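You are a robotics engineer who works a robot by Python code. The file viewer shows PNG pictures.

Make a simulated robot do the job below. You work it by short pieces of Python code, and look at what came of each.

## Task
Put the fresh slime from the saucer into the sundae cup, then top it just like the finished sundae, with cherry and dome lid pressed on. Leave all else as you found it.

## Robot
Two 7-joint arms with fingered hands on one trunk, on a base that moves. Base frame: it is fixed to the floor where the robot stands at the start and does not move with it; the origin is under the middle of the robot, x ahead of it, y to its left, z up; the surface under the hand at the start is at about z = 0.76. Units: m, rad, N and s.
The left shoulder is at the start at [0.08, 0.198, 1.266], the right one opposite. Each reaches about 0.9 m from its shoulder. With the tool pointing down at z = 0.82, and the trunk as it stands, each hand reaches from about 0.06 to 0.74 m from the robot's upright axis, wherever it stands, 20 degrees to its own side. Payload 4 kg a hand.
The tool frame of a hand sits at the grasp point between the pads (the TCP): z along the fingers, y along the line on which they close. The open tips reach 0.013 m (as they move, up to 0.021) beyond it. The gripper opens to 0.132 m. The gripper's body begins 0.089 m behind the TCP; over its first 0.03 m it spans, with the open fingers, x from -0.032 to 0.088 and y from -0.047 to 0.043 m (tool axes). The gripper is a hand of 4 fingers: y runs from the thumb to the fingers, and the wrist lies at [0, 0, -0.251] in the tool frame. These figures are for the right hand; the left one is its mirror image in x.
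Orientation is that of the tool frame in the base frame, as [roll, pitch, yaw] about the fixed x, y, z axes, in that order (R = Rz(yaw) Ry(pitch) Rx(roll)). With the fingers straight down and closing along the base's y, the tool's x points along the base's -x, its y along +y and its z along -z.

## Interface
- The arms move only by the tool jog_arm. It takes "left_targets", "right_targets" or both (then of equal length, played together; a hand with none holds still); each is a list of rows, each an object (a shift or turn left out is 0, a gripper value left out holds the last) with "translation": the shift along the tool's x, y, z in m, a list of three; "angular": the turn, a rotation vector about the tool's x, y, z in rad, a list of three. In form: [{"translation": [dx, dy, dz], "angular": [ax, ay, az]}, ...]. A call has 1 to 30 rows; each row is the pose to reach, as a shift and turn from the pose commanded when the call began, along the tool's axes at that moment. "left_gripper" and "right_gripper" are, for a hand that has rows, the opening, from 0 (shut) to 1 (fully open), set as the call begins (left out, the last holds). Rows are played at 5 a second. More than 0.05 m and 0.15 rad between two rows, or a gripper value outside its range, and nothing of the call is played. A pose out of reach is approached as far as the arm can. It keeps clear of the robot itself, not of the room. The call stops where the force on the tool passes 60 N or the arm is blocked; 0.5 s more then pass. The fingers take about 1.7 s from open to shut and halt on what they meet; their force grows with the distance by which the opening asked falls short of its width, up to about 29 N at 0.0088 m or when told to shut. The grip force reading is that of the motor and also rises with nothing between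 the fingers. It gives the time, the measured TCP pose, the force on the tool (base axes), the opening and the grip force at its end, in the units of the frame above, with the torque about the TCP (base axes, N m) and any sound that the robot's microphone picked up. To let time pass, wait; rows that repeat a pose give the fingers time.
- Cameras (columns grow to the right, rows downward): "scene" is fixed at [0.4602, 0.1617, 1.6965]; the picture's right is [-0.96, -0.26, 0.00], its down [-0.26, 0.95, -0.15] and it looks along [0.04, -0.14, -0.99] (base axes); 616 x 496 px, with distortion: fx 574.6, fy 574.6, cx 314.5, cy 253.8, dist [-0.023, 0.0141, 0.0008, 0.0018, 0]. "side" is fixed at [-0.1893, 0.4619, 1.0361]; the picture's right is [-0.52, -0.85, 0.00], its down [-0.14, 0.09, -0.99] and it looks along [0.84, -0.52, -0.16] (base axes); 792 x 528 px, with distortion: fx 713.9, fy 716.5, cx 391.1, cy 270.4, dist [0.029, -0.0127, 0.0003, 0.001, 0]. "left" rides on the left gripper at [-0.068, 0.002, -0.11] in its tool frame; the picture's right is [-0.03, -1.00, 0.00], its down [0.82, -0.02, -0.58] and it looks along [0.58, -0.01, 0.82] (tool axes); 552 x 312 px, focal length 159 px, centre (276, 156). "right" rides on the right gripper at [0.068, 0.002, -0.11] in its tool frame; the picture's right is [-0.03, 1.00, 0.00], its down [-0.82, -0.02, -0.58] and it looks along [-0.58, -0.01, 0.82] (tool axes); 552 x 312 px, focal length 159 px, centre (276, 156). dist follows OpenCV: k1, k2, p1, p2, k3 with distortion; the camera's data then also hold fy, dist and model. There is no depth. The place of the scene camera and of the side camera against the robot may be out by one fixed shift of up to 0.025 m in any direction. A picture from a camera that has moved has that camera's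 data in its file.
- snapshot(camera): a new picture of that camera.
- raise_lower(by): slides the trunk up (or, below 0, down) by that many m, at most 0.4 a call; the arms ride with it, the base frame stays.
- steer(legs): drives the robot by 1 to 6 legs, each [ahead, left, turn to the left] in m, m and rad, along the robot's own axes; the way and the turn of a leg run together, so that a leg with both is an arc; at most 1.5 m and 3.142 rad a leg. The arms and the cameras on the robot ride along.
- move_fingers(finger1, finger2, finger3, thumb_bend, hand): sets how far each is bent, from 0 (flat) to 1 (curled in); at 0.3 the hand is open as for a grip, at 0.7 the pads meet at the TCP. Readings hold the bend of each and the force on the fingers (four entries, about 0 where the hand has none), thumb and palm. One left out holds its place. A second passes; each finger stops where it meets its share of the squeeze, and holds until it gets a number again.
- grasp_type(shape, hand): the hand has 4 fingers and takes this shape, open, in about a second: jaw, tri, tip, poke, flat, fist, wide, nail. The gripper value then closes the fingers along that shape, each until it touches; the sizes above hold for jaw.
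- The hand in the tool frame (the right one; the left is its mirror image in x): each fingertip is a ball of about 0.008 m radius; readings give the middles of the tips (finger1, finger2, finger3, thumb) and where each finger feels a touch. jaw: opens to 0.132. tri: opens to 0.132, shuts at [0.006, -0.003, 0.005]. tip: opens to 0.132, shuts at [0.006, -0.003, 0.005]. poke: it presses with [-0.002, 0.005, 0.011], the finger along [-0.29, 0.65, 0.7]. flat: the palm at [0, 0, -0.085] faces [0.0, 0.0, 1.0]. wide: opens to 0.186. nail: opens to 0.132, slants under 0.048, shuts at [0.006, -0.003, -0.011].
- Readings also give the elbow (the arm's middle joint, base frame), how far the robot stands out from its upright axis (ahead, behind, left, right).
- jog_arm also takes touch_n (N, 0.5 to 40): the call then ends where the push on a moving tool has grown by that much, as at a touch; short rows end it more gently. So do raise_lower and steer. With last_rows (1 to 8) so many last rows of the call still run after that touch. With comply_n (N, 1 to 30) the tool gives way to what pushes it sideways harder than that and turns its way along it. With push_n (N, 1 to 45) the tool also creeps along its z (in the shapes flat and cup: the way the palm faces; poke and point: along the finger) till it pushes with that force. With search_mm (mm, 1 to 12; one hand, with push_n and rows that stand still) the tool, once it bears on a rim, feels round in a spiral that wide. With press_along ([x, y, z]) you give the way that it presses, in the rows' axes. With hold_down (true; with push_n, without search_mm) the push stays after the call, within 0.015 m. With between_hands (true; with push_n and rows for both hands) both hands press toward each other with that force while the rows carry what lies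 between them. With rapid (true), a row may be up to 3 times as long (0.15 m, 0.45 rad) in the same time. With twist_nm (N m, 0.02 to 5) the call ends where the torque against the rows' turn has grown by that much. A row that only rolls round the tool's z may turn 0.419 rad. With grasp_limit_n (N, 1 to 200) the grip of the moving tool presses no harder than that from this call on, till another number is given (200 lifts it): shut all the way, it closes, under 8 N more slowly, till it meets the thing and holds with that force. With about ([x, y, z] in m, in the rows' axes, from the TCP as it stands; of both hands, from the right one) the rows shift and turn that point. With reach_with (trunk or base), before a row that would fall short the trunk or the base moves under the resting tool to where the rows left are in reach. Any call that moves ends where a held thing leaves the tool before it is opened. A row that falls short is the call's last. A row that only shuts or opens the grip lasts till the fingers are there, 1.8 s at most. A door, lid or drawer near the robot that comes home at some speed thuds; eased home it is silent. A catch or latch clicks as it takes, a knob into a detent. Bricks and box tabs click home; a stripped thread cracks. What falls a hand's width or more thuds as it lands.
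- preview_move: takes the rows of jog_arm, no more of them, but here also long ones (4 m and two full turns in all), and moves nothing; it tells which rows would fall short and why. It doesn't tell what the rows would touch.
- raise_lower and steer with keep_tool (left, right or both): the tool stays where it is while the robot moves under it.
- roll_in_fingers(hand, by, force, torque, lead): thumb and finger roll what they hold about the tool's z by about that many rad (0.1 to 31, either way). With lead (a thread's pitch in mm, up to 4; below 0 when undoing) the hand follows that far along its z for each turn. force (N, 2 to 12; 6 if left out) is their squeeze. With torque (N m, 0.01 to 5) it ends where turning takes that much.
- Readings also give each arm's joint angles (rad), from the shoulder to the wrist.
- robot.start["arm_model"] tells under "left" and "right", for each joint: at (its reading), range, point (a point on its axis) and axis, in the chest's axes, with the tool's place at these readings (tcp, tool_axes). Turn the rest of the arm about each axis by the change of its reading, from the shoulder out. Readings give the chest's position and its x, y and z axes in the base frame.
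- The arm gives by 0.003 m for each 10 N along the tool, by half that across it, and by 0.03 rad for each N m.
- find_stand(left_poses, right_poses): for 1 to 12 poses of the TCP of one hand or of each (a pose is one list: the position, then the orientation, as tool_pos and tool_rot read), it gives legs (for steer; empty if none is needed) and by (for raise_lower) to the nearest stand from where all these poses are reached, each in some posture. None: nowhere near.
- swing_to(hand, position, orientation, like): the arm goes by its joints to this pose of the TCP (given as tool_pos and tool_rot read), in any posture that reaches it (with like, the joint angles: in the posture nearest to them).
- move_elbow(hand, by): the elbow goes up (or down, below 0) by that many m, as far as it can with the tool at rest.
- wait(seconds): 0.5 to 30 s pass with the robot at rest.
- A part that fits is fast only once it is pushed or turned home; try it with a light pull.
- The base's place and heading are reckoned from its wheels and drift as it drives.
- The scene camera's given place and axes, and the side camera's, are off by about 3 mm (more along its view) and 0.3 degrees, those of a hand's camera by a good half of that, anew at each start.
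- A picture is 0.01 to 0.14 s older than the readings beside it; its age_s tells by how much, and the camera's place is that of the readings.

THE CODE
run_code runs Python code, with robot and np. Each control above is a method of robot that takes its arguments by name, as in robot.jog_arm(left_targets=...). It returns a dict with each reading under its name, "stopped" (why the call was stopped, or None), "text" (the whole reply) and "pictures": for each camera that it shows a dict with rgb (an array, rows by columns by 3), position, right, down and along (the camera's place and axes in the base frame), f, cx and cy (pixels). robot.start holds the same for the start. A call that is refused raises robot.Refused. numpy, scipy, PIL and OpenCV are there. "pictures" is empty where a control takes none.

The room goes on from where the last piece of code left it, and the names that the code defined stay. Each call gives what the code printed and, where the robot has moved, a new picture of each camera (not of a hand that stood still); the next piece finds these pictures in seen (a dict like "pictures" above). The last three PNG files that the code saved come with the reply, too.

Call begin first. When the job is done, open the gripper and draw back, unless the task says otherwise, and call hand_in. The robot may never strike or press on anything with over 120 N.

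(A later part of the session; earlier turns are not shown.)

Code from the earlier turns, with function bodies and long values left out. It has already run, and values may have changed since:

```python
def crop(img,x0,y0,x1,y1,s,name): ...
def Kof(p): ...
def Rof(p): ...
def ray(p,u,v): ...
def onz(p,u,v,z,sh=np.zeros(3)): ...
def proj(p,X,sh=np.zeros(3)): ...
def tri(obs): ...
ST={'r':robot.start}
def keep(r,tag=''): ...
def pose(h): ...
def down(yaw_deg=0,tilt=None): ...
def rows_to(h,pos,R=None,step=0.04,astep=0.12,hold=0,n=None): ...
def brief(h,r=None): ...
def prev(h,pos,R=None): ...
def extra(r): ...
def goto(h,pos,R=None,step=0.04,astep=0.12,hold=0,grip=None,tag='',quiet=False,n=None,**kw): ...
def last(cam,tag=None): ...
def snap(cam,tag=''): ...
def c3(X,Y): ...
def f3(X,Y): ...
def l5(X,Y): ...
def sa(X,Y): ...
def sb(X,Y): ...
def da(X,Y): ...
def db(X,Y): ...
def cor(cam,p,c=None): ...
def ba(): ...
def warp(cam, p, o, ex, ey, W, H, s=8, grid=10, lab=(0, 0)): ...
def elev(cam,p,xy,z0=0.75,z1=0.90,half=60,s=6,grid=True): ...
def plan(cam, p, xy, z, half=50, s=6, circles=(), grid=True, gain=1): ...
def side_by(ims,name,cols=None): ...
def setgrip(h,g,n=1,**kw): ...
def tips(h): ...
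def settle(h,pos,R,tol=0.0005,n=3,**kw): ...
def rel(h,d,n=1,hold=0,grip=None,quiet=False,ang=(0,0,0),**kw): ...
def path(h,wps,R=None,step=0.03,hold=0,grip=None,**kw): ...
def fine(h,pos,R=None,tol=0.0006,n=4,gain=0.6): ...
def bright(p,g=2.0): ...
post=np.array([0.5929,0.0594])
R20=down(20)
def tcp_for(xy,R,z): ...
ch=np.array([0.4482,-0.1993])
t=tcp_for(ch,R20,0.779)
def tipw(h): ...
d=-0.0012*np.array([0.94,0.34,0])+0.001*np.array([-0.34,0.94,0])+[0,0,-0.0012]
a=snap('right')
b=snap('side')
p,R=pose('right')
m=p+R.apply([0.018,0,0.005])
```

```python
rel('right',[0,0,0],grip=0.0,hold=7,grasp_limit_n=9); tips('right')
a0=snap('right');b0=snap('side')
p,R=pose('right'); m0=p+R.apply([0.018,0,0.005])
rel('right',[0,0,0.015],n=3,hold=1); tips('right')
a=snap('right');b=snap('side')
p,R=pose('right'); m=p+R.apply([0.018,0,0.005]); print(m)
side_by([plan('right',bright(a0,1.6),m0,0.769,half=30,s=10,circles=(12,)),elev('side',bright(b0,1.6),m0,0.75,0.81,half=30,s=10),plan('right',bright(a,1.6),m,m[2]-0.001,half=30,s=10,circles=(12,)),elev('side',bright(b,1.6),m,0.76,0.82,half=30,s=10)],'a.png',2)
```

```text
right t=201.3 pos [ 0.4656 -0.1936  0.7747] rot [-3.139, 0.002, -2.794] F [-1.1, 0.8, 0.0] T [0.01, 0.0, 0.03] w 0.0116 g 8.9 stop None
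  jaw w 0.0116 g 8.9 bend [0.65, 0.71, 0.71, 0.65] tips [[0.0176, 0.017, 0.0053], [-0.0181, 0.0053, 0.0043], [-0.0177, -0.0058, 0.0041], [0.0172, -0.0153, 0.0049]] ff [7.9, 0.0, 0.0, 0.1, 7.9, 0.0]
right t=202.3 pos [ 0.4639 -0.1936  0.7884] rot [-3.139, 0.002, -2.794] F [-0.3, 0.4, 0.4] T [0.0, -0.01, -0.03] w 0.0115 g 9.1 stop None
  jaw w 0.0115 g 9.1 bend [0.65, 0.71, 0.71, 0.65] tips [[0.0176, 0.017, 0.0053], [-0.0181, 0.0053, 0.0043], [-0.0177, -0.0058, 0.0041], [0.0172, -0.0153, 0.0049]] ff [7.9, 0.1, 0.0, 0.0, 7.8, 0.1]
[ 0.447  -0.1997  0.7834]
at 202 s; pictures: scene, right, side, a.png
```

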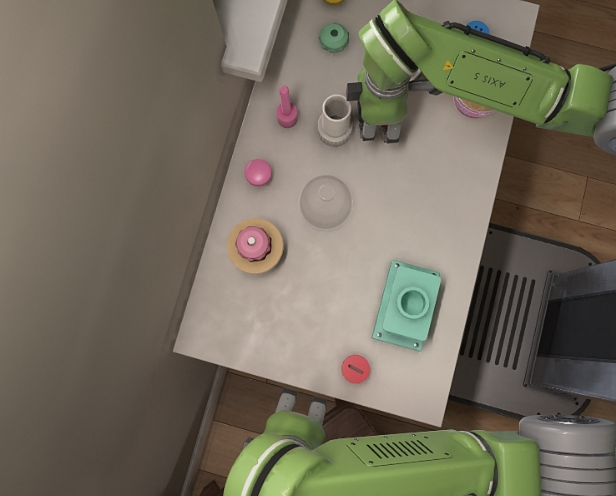

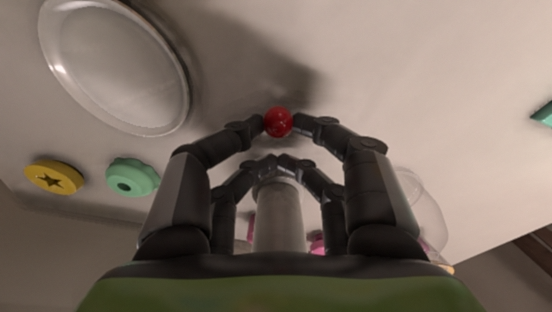

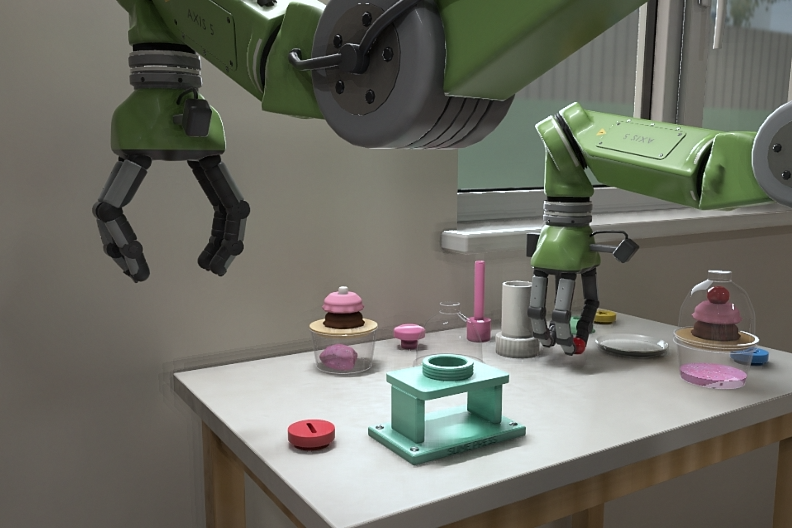

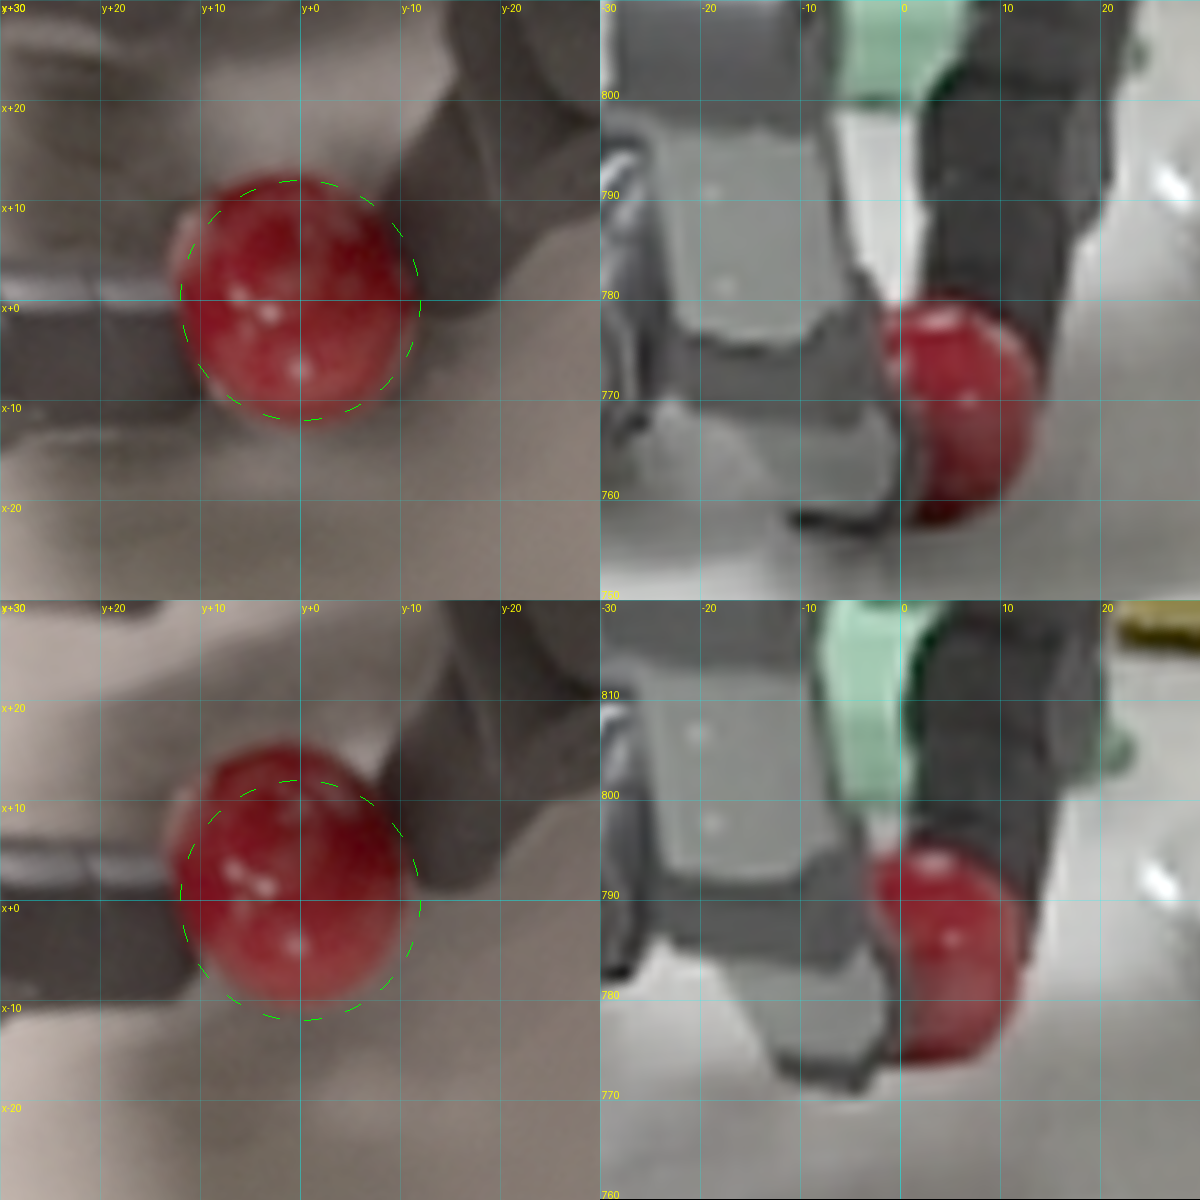

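```python
def rest(h):
    keep(robot.wait(seconds=0.5)); brief(h)
p,R=pose('right')
path('right',[[p[0]-0.005,p[1],0.83],[p[0]-0.005,p[1],0.90]],R20,step=0.025)
path('right',[[0.52,-0.03,0.91],[post[0]+0.018+0.018,post[1],0.905],[post[0]+0.018+0.018,post[1],0.886]],down(0),step=0.025,hold=2)
rest('right'); tips('right')
a=snap('right','chh');b=snap('side','chh')
p,R=pose('right'); m=p+R.apply([0.018,0,0.005]); print(m, a['position']-p)
side_by([plan('right',bright(a,1.6),m,m[2]-0.001,half=30,s=10,circles=(12,)),plan('right',bright(a,1.6),post,0.8625,half=30,s=10,circles=(5.6,)),elev('side',bright(b,1.6),m,0.845,0.905,half=30,s=10),elev('side',bright(b,1.6),post,0.845,0.905,half=30,s=10)],'a.png',2)
```

```text
right t=203.8 pos [ 0.46   -0.1938  0.9011] rot [3.134, 0.0, -2.785] F [0.5, 1.2, 0.1] T [-0.01, -0.02, -0.01] w 0.0115 g 9.3 stop None
right t=208.0 pos [0.6303 0.0578 0.8853] rot [-3.137, 0.005, 3.136] F [0.2, 0.1, -0.6] T [0.02, 0.02, -0.01] w 0.0126 g 8.7 stop None
right t=208.5 pos [0.6304 0.0579 0.8855] rot [-3.137, 0.005, 3.136] F [0.6, -0.5, 0.3] T [0.0, 0.03, -0.01] w 0.0126 g 8.8 stop None
  jaw w 0.0126 g 8.8 bend [0.65, 0.71, 0.71, 0.65] tips [[0.0185, 0.0164, 0.0048], [-0.0181, 0.0053, 0.0043], [-0.0177, -0.0058, 0.0041], [0.0185, -0.0165, 0.0048]] ff [8.2, 0.1, 0.0, 0.0, 8.3, 0.0]
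[0.6124 0.058  0.8804] [-0.0693  0.0026  0.1096]
at 209 s; pictures: scene, right, side, a.png
```

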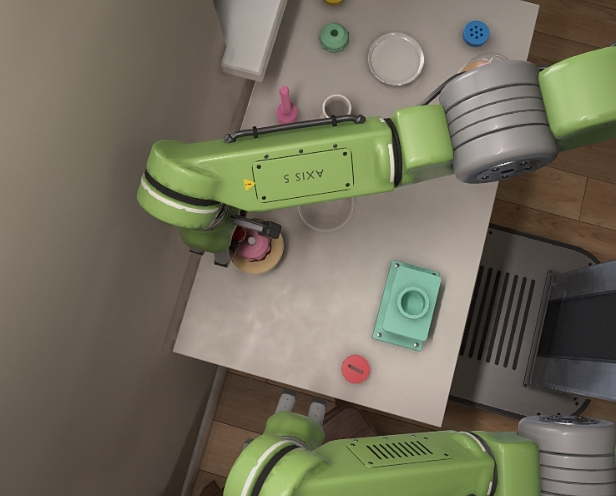

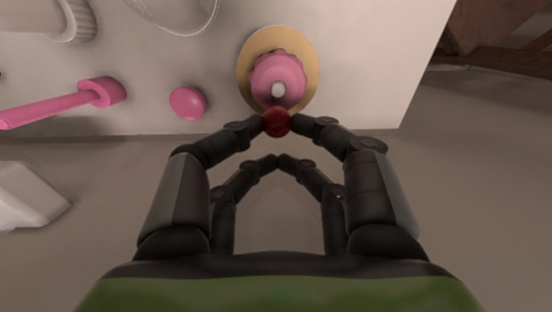

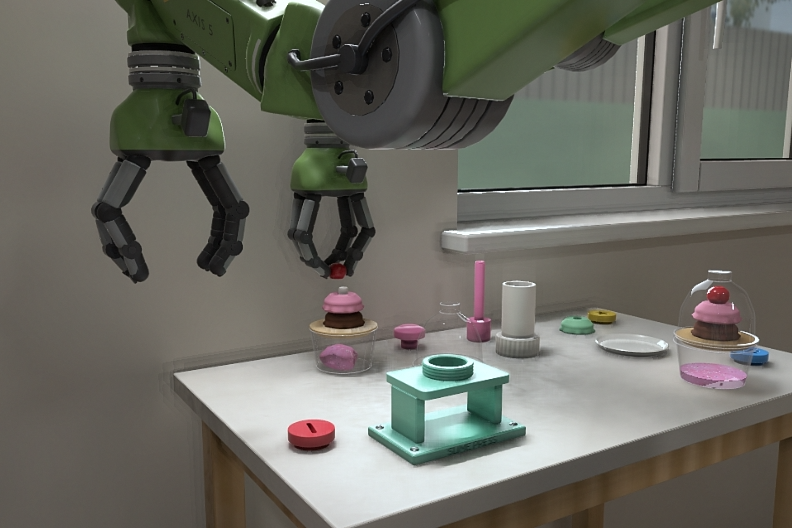

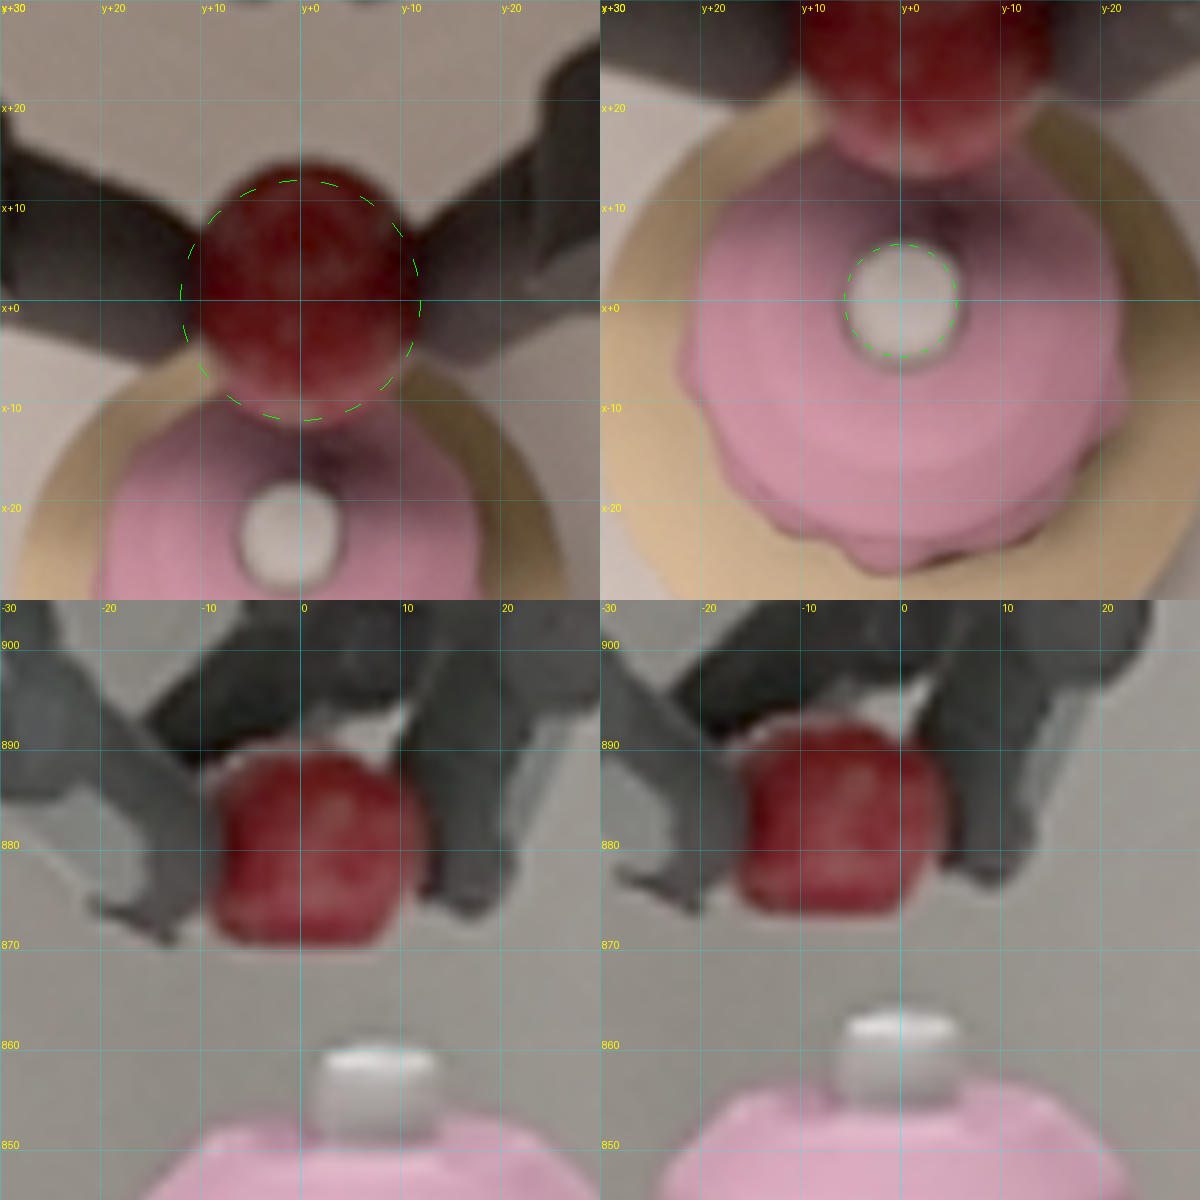

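```python
post=np.array([0.5931,0.0591])
t=p+np.array([-0.0197,0.0016,-0.0055])
rel('right',[-0.0197,0.0016,-0.002],n=3,hold=2,ang=(down(0)*R.inv()).as_rotvec()*0.5)
fine('right',t,None,tol=0.0005); rest('right')
def look_ch():
    a=snap('right');b=snap('side');c=snap('scene')
    p,R=pose('right'); m=p+R.apply([0.018,0,0.005]); print(m, a['position']-p)
    side_by([plan('right',bright(a,1.6),post,m[2]-0.0014,half=30,s=10,circles=(12,)),plan('right',bright(a,1.6),post,0.815,half=50,s=6,circles=(43,)),elev('side',bright(b,1.6),post,0.835,0.895,half=30,s=10),plan('scene',bright(c,1.6),post,m[2]-0.0014,half=30,s=10,circles=(12,))],'a.png',2)
look_ch()
```

```text
right t=209.7 pos [0.6094 0.0592 0.8841] rot [-3.135, -0.004, 3.139] F [-0.4, 0.5, 0.3] T [0.05, 0.01, 0.0] w 0.0127 g 9.1 stop None
right t=211.9 pos [0.6116 0.0587 0.879 ] rot [-3.135, -0.004, 3.139] F [0.0, -0.1, 0.1] T [-0.01, -0.03, -0.02] w 0.0127 g 9.6 stop None
right t=212.4 pos [0.6116 0.0586 0.879 ] rot [-3.135, -0.004, 3.137] F [0.3, -0.1, -0.4] T [0.0, 0.0, -0.01] w 0.0127 g 8.9 stop None
[0.5936 0.0586 0.8741] [-0.0673  0.0029  0.111 ]
at 212 s; pictures: scene, right, side, a.png
```

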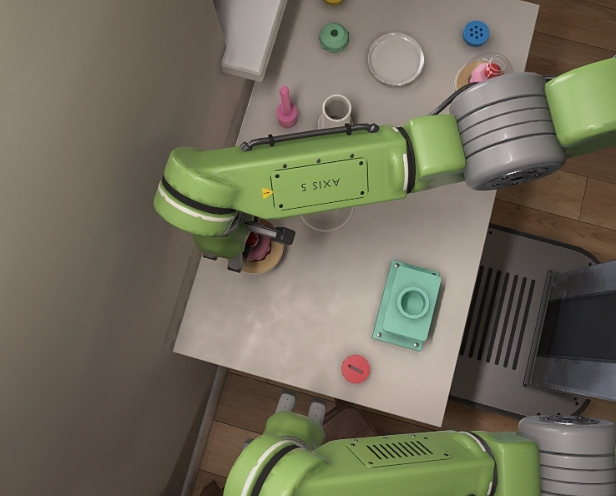

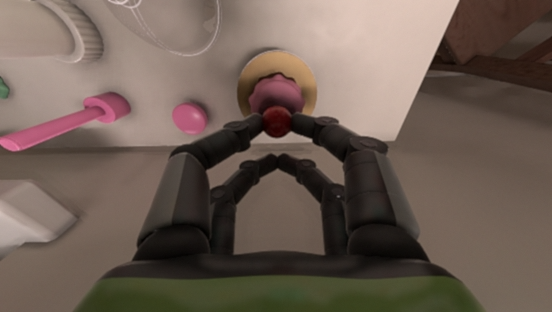

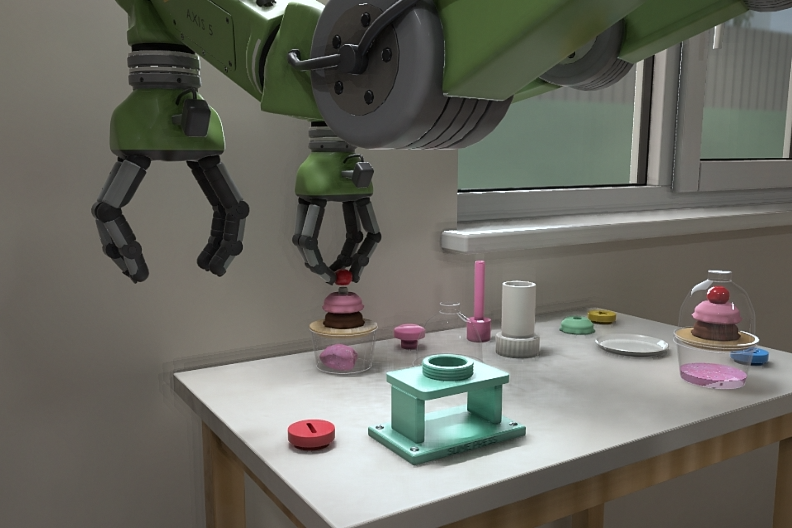

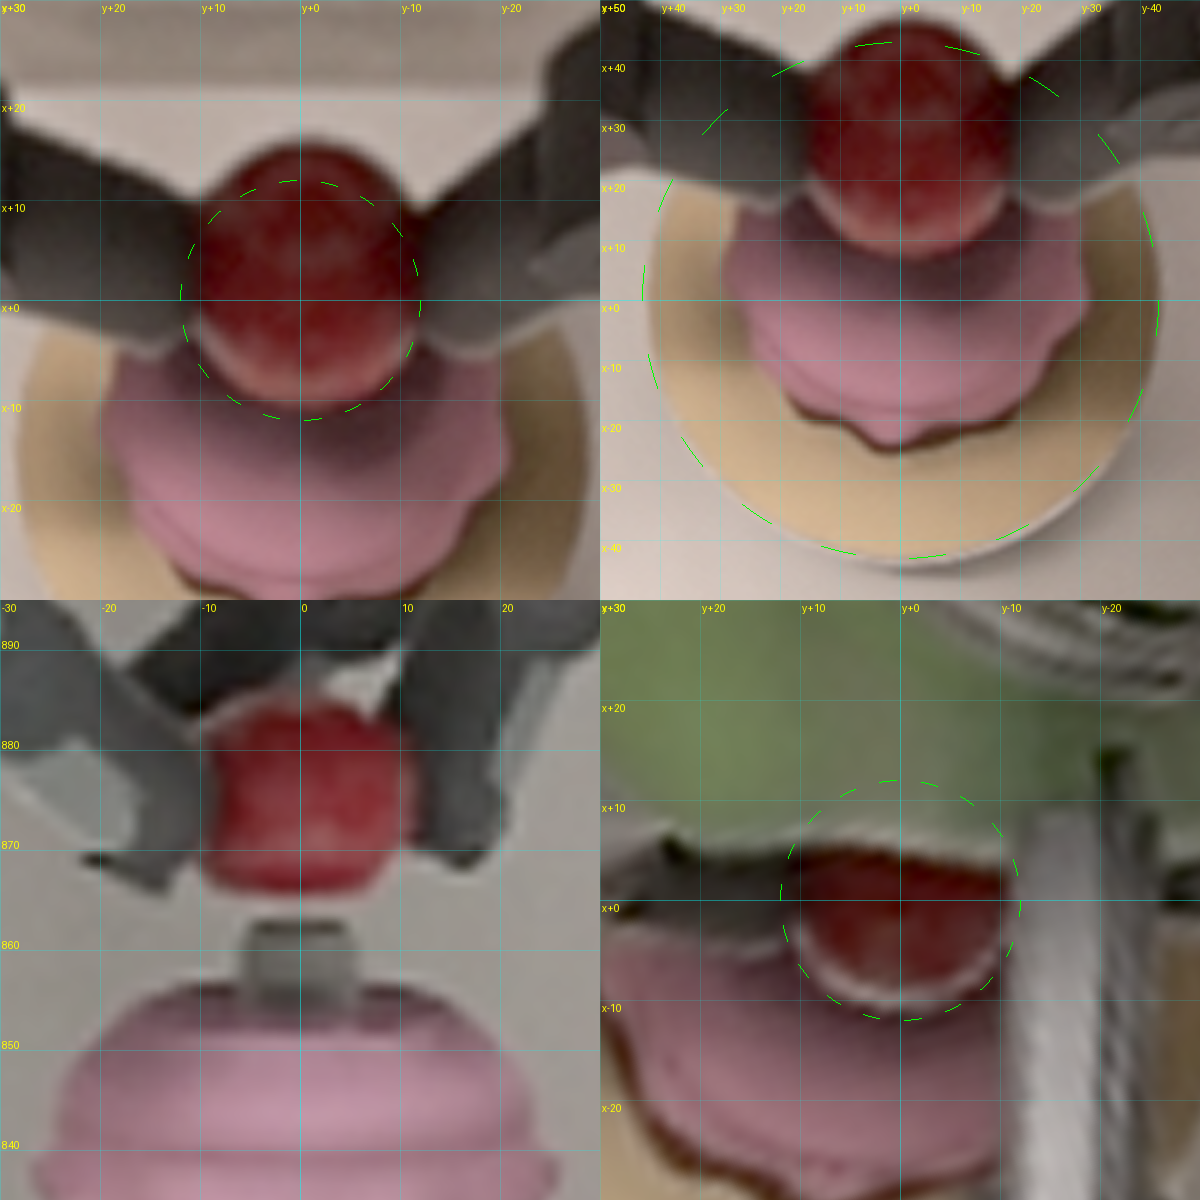

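```python
rel('right',[-0.0012,0.0001,-0.001],hold=1); rest('right')
look_ch()
```

```text
right t=212.9 pos [0.6098 0.0599 0.8773] rot [-3.135, -0.004, 3.139] F [-0.7, -0.9, 0.0] T [-0.01, 0.02, 0.01] w 0.0127 g 9.3 stop None
right t=213.4 pos [0.61   0.0599 0.8774] rot [-3.135, -0.004, 3.139] F [0.4, 0.5, -0.2] T [-0.01, -0.04, 0.02] w 0.0121 g 9.2 stop None
[0.592  0.0599 0.8725] [-0.0679  0.0024  0.1118]
at 213 s; pictures: scene, side, a.png
```

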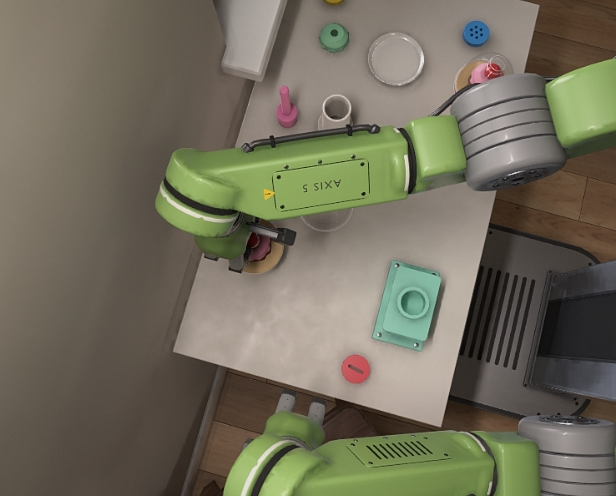

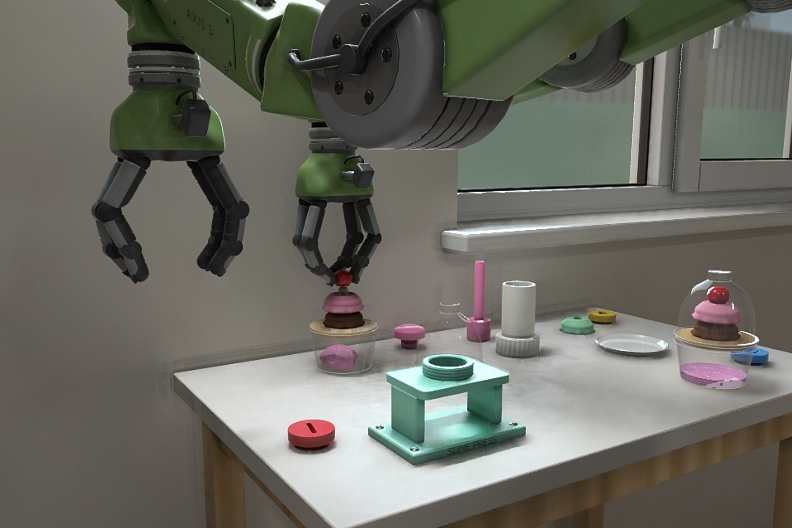

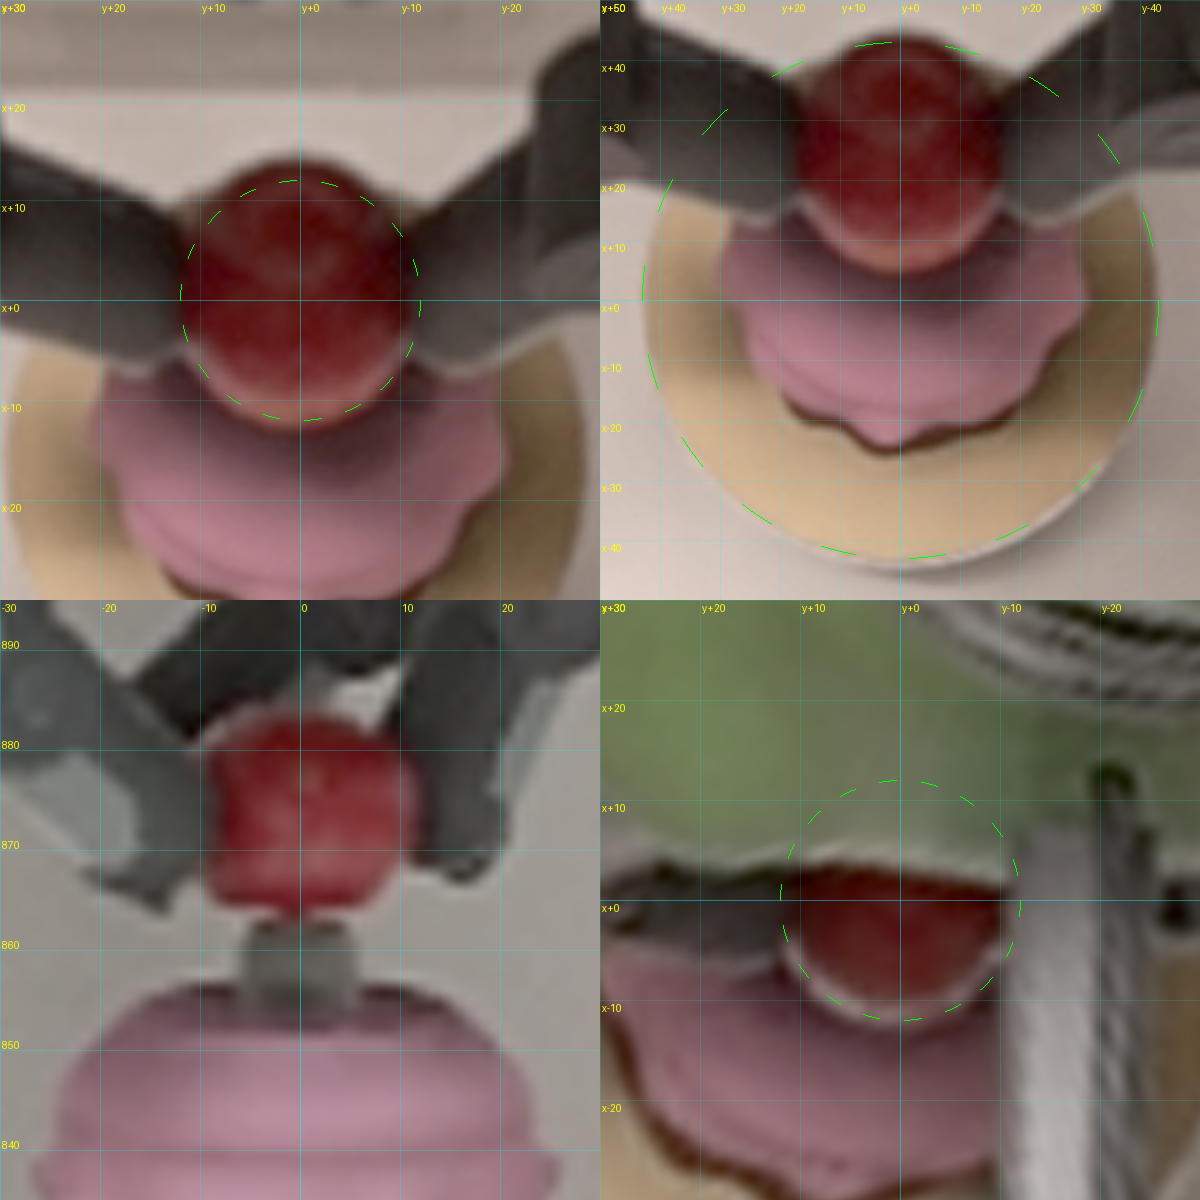

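```python
r=rel('right',[0,0,-0.011],n=11,touch_n=4); tips('right'); rest('right')
print([l for l in r['text'].split('\n') if 'sound' in l or 'click' in l])
look_ch()
```

```text
right t=215.9 pos [0.6095 0.0592 0.8694] rot [-3.135, -0.004, 3.137] F [0.4, -0.6, 0.0] T [-0.01, 0.02, 0.02] w 0.0121 g 9.2 stop None
  jaw w 0.0121 g 9.2 bend [0.65, 0.71, 0.71, 0.65] tips [[0.0183, 0.0176, 0.0048], [-0.0181, 0.0053, 0.0043], [-0.0177, -0.0058, 0.0041], [0.0185, -0.0165, 0.0048]] ff [8.2, 0.1, 0.1, 0.0, 8.3, 0.1]
right t=216.4 pos [0.6095 0.0591 0.8693] rot [-3.135, -0.004, 3.137] F [-0.6, -0.4, 0.6] T [0.02, 0.01, 0.0] w 0.0121 g 9.2 stop None
[]
[0.5915 0.0591 0.8644] [-0.0669  0.0037  0.109 ]
at 216 s; pictures: scene, right, side, a.png
```

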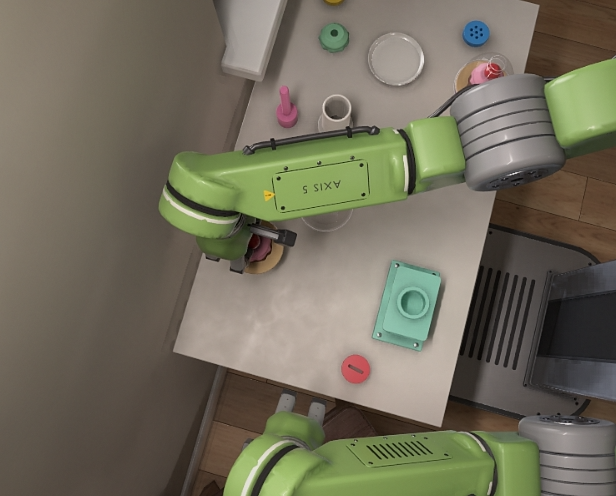

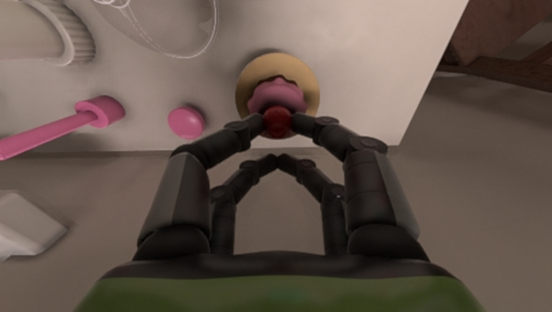

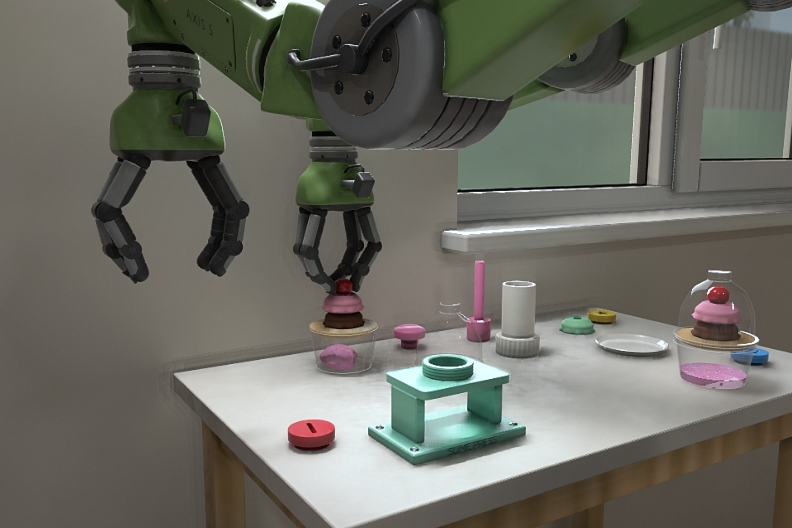

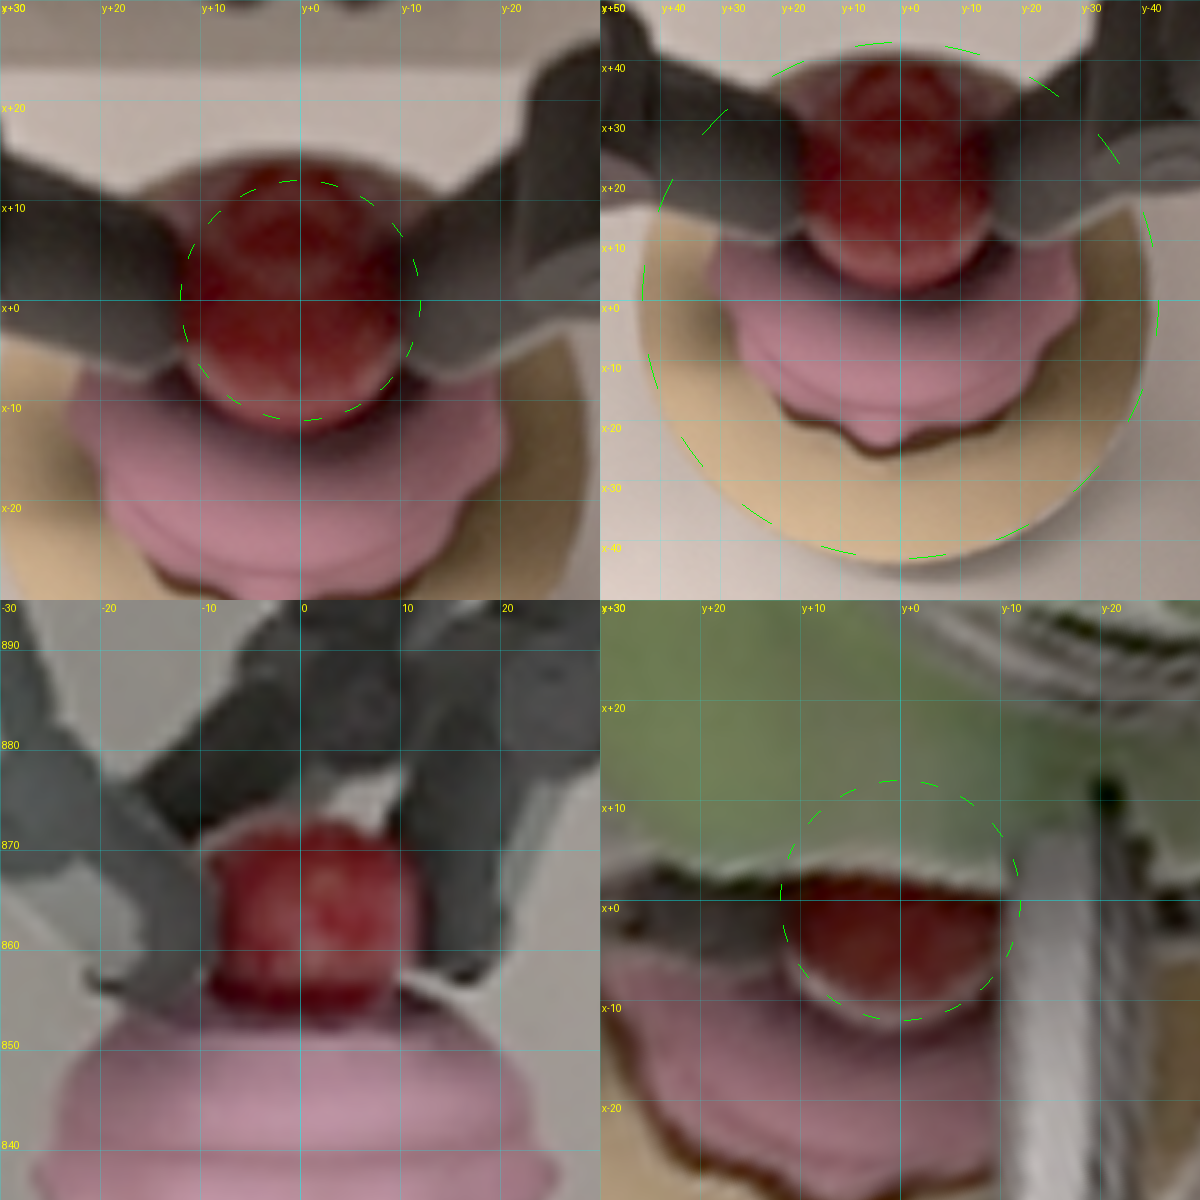

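```python
print(r['text'])
r=rel('right',[0,0,-0.005],n=10,touch_n=10); tips('right')
print(r['text'])
look_ch()
```

```text
clock: 215.9
left_tool_pos: [0.4594, 0.3008, 0.9311]
left_tool_rot: [-3.136, 0.007, 0.0]
left_wrist_force: [-0.6, 0.1, 0.2]
left_ft_torque: [-0.01, -0.02, -0.02]
left_gripper_width: 0.0521
left_grip_force: 0.1
left_shape: jaw
left_bend: [0.54, 0.54, 0.54, 0.54]
left_finger forces: [0.1, 0.1, 0.0, 0.0, 0.1, 0.1]
left_fingertips: [[-0.0176, 0.0341, 0.0041], [0.0179, 0.0345, 0.0049], [0.0182, -0.0344, 0.0055], [-0.0186, -0.0345, 0.0054]]
left_joint angles: [0.262, -0.3, 1.18, 1.164, 1.899, 2.798, 0.07]
left_elbow: [0.1778, 0.2259, 1.0796]
right_tool_pos: [0.6095, 0.0592, 0.8694]
right_tool_rot: [-3.135, -0.004, 3.137]
right_wrist_force: [0.4, -0.6, 0.0]
right_ft_torque: [-0.01, 0.02, 0.02]
right_gripper_width: 0.0121
right_grip_force: 9.2
right_shape: jaw
right_bend: [0.65, 0.71, 0.71, 0.65]
right_finger forces: [8.2, 0.1, 0.1, 0.0, 8.3, 0.1]
right_fingertips: [[0.0183, 0.0176, 0.0048], [-0.0181, 0.0053, 0.0043], [-0.0177, -0.0058, 0.0041], [0.0185, -0.0165, 0.0048]]
right_touch: [[0.018, 0.0107, 0.005], -, -, [0.02, -0.0099, 0.0047]]
right_joint angles: [-0.454, 0.813, 0.147, 0.682, 2.464, 2.019, 1.358]
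right_elbow: [0.3324, -0.075, 1.1358]
right joints allow a turn about the tool's z of: [1.571, -4.363]
trunk travel left (down, up): [-0.727, 0.113]
robot x, y, heading: [0.0004, -0.0034, 0.002]
stands out: [0.66, 0.275, 0.369, 0.287]
chest position: [0.004, 0.0008, 1.317]
chest axes: [[1.0, 0.0, -0.0027], [0.0, 1.0, -0.001], [0.0027, 0.001, 1.0]]
right t=218.6 pos [0.6097 0.0581 0.8671] rot [-3.135, -0.004, 3.139] F [-1.0, 0.5, 10.4] T [0.05, 0.19, 0.03] w 0.0122 g 9.0 stop None
  jaw w 0.0122 g 9.0 bend [0.65, 0.71, 0.71, 0.65] tips [[0.0177, 0.0167, 0.0037], [-0.0181, 0.0053, 0.0043], [-0.0177, -0.0058, 0.0041], [0.0185, -0.0165, 0.0048]] ff [12.8, 0.0, 0.1, 0.1, 10.8, 0.0]
clock: 218.6
left_tool_pos: [0.4589, 0.3007, 0.9314]
left_tool_rot: [-3.136, 0.007, 0.0]
left_wrist_force: [0.2, -0.3, 0.0]
left_ft_torque: [-0.01, 0.0, 0.0]
left_gripper_width: 0.0521
left_grip_force: 0.0
left_shape: jaw
left_bend: [0.54, 0.54, 0.54, 0.54]
left_finger forces: [0.1, 0.0, 0.0, 0.1, 0.1, 0.1]
left_fingertips: [[-0.0176, 0.0341, 0.0041], [0.0179, 0.0345, 0.0049], [0.0182, -0.0344, 0.0055], [-0.0186, -0.0345, 0.0054]]
left_joint angles: [0.262, -0.298, 1.176, 1.162, 1.901, 2.796, 0.072]
left_elbow: [0.1778, 0.2259, 1.0796]
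right_tool_pos: [0.6097, 0.0581, 0.8671]
right_tool_rot: [-3.135, -0.004, 3.139]
right_wrist_force: [-1.0, 0.5, 10.4]
right_ft_torque: [0.05, 0.19, 0.03]
right_gripper_width: 0.0122
right_grip_force: 9.0
right_shape: jaw
right_bend: [0.65, 0.71, 0.71, 0.65]
right_finger forces: [12.8, 0.0, 0.1, 0.1, 10.8, 0.0]
right_fingertips: [[0.0177, 0.0167, 0.0037], [-0.0181, 0.0053, 0.0043], [-0.0177, -0.0058, 0.0041], [0.0185, -0.0165, 0.0048]]
right_touch: [[0.0181, 0.012, 0.0074], -, -, [0.019, -0.0093, 0.0047]]
right_joint angles: [-0.454, 0.827, 0.134, 0.67, 2.473, 2.004, 1.363]
right_elbow: [0.3335, -0.0748, 1.1359]
right joints allow a turn about the tool's z of: [1.571, -4.363]
trunk travel left (down, up): [-0.727, 0.113]
robot x, y, heading: [0.0004, -0.0034, 0.002]
stands out: [0.66, 0.275, 0.369, 0.287]
chest position: [0.0021, 0.0011, 1.3181]
chest axes: [[1.0, -0.0001, -0.0015], [0.0001, 1.0, -0.0008], [0.0015, 0.0008, 1.0]]
heard: snap
[0.5917 0.0581 0.8622] [-0.0671  0.0039  0.1091]
at 219 s; pictures: scene, side, a.png
```

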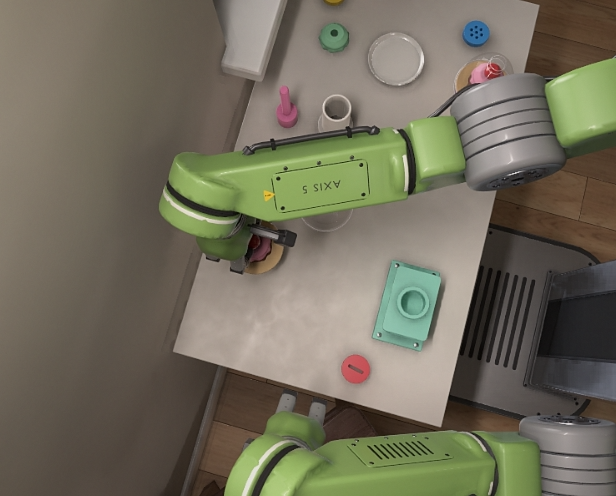

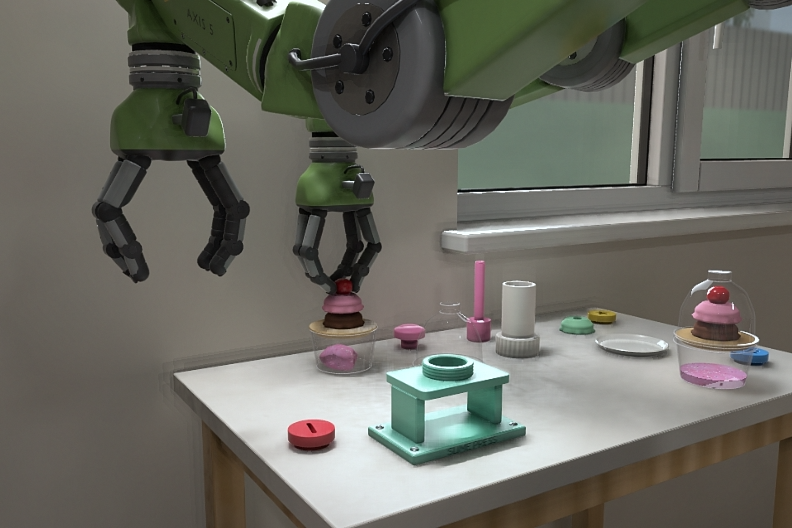

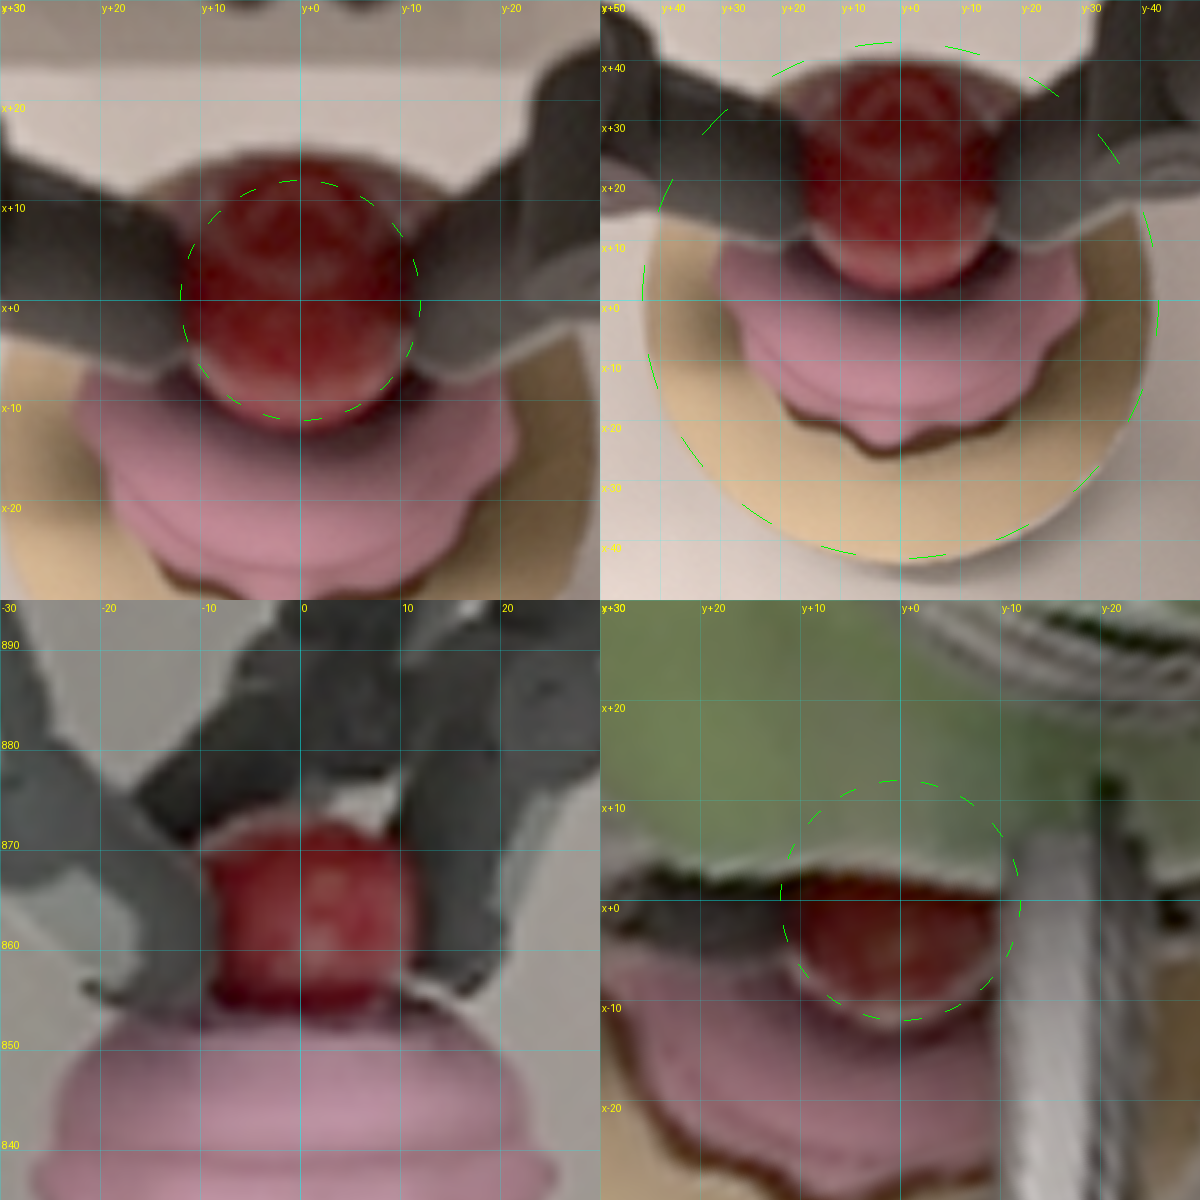

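```python
b0=snap('side')
r=rel('right',[0,0,0.0075],n=6,hold=2); tips('right')
b1=snap('side')
side_by([elev('side',bright(b0,1.4),post,0.75,0.89,half=50,s=6),elev('side',bright(b1,1.4),post,0.75,0.89,half=50,s=6)],'a.png',2)
```

```text
right t=220.3 pos [0.6103 0.0588 0.8693] rot [-3.133, -0.004, 3.137] F [0.1, -0.5, 0.0] T [0.02, 0.0, 0.04] w 0.0121 g 8.7 stop None
  jaw w 0.0121 g 8.7 bend [0.65, 0.71, 0.71, 0.65] tips [[0.018, 0.0171, 0.0053], [-0.0181, 0.0053, 0.0043], [-0.0177, -0.0058, 0.0041], [0.0185, -0.0165, 0.0048]] ff [8.1, 0.1, 0.0, 0.0, 8.0, 0.0]
at 220 s; pictures: scene, side, a.png
```

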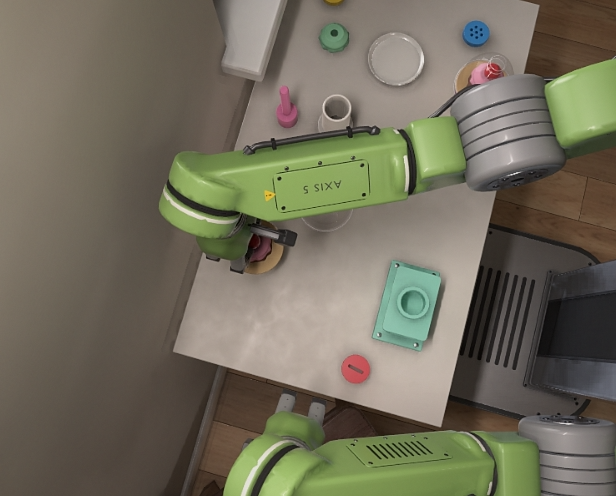

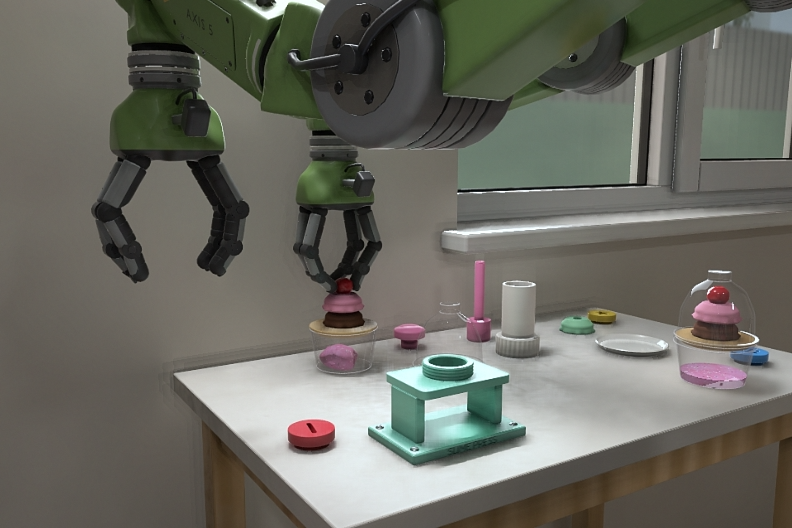

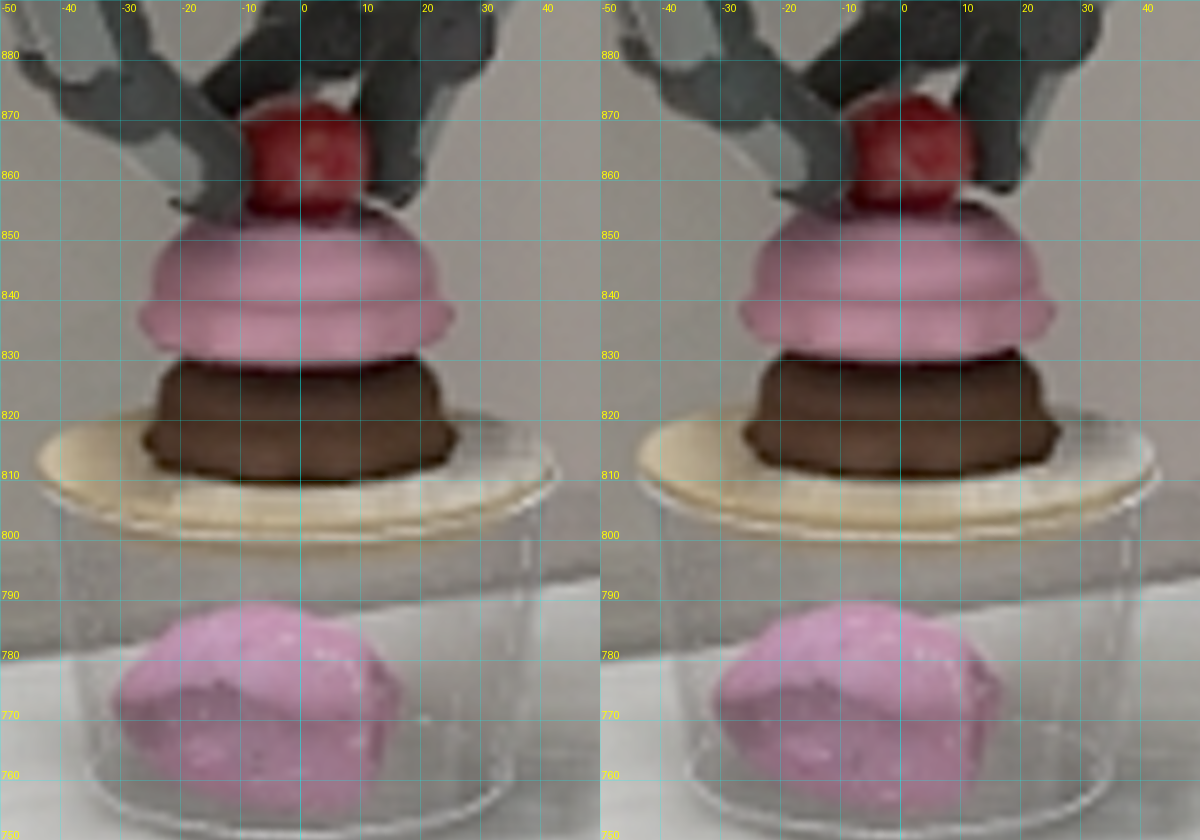

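```python
r=rel('right',[0,0,0.0028],n=3,hold=2); tips('right')
b2=snap('side')
side_by([elev('side',bright(b1,1.4),post,0.75,0.89,half=50,s=6),elev('side',bright(b2,1.4),post,0.75,0.89,half=50,s=6)],'a.png',2)
```

```text
right t=221.7 pos [0.6112 0.0585 0.8733] rot [-3.135, -0.004, 3.139] F [0.3, 0.2, -0.8] T [0.01, 0.02, 0.01] w 0.0121 g 9.1 stop None
  jaw w 0.0121 g 9.1 bend [0.65, 0.71, 0.71, 0.65] tips [[0.018, 0.0171, 0.0053], [-0.0181, 0.0053, 0.0043], [-0.0177, -0.0058, 0.0041], [0.0185, -0.0165, 0.0048]] ff [8.1, 0.0, 0.1, 0.0, 8.1, 0.0]
at 222 s; pictures: scene, right, side, a.png
```

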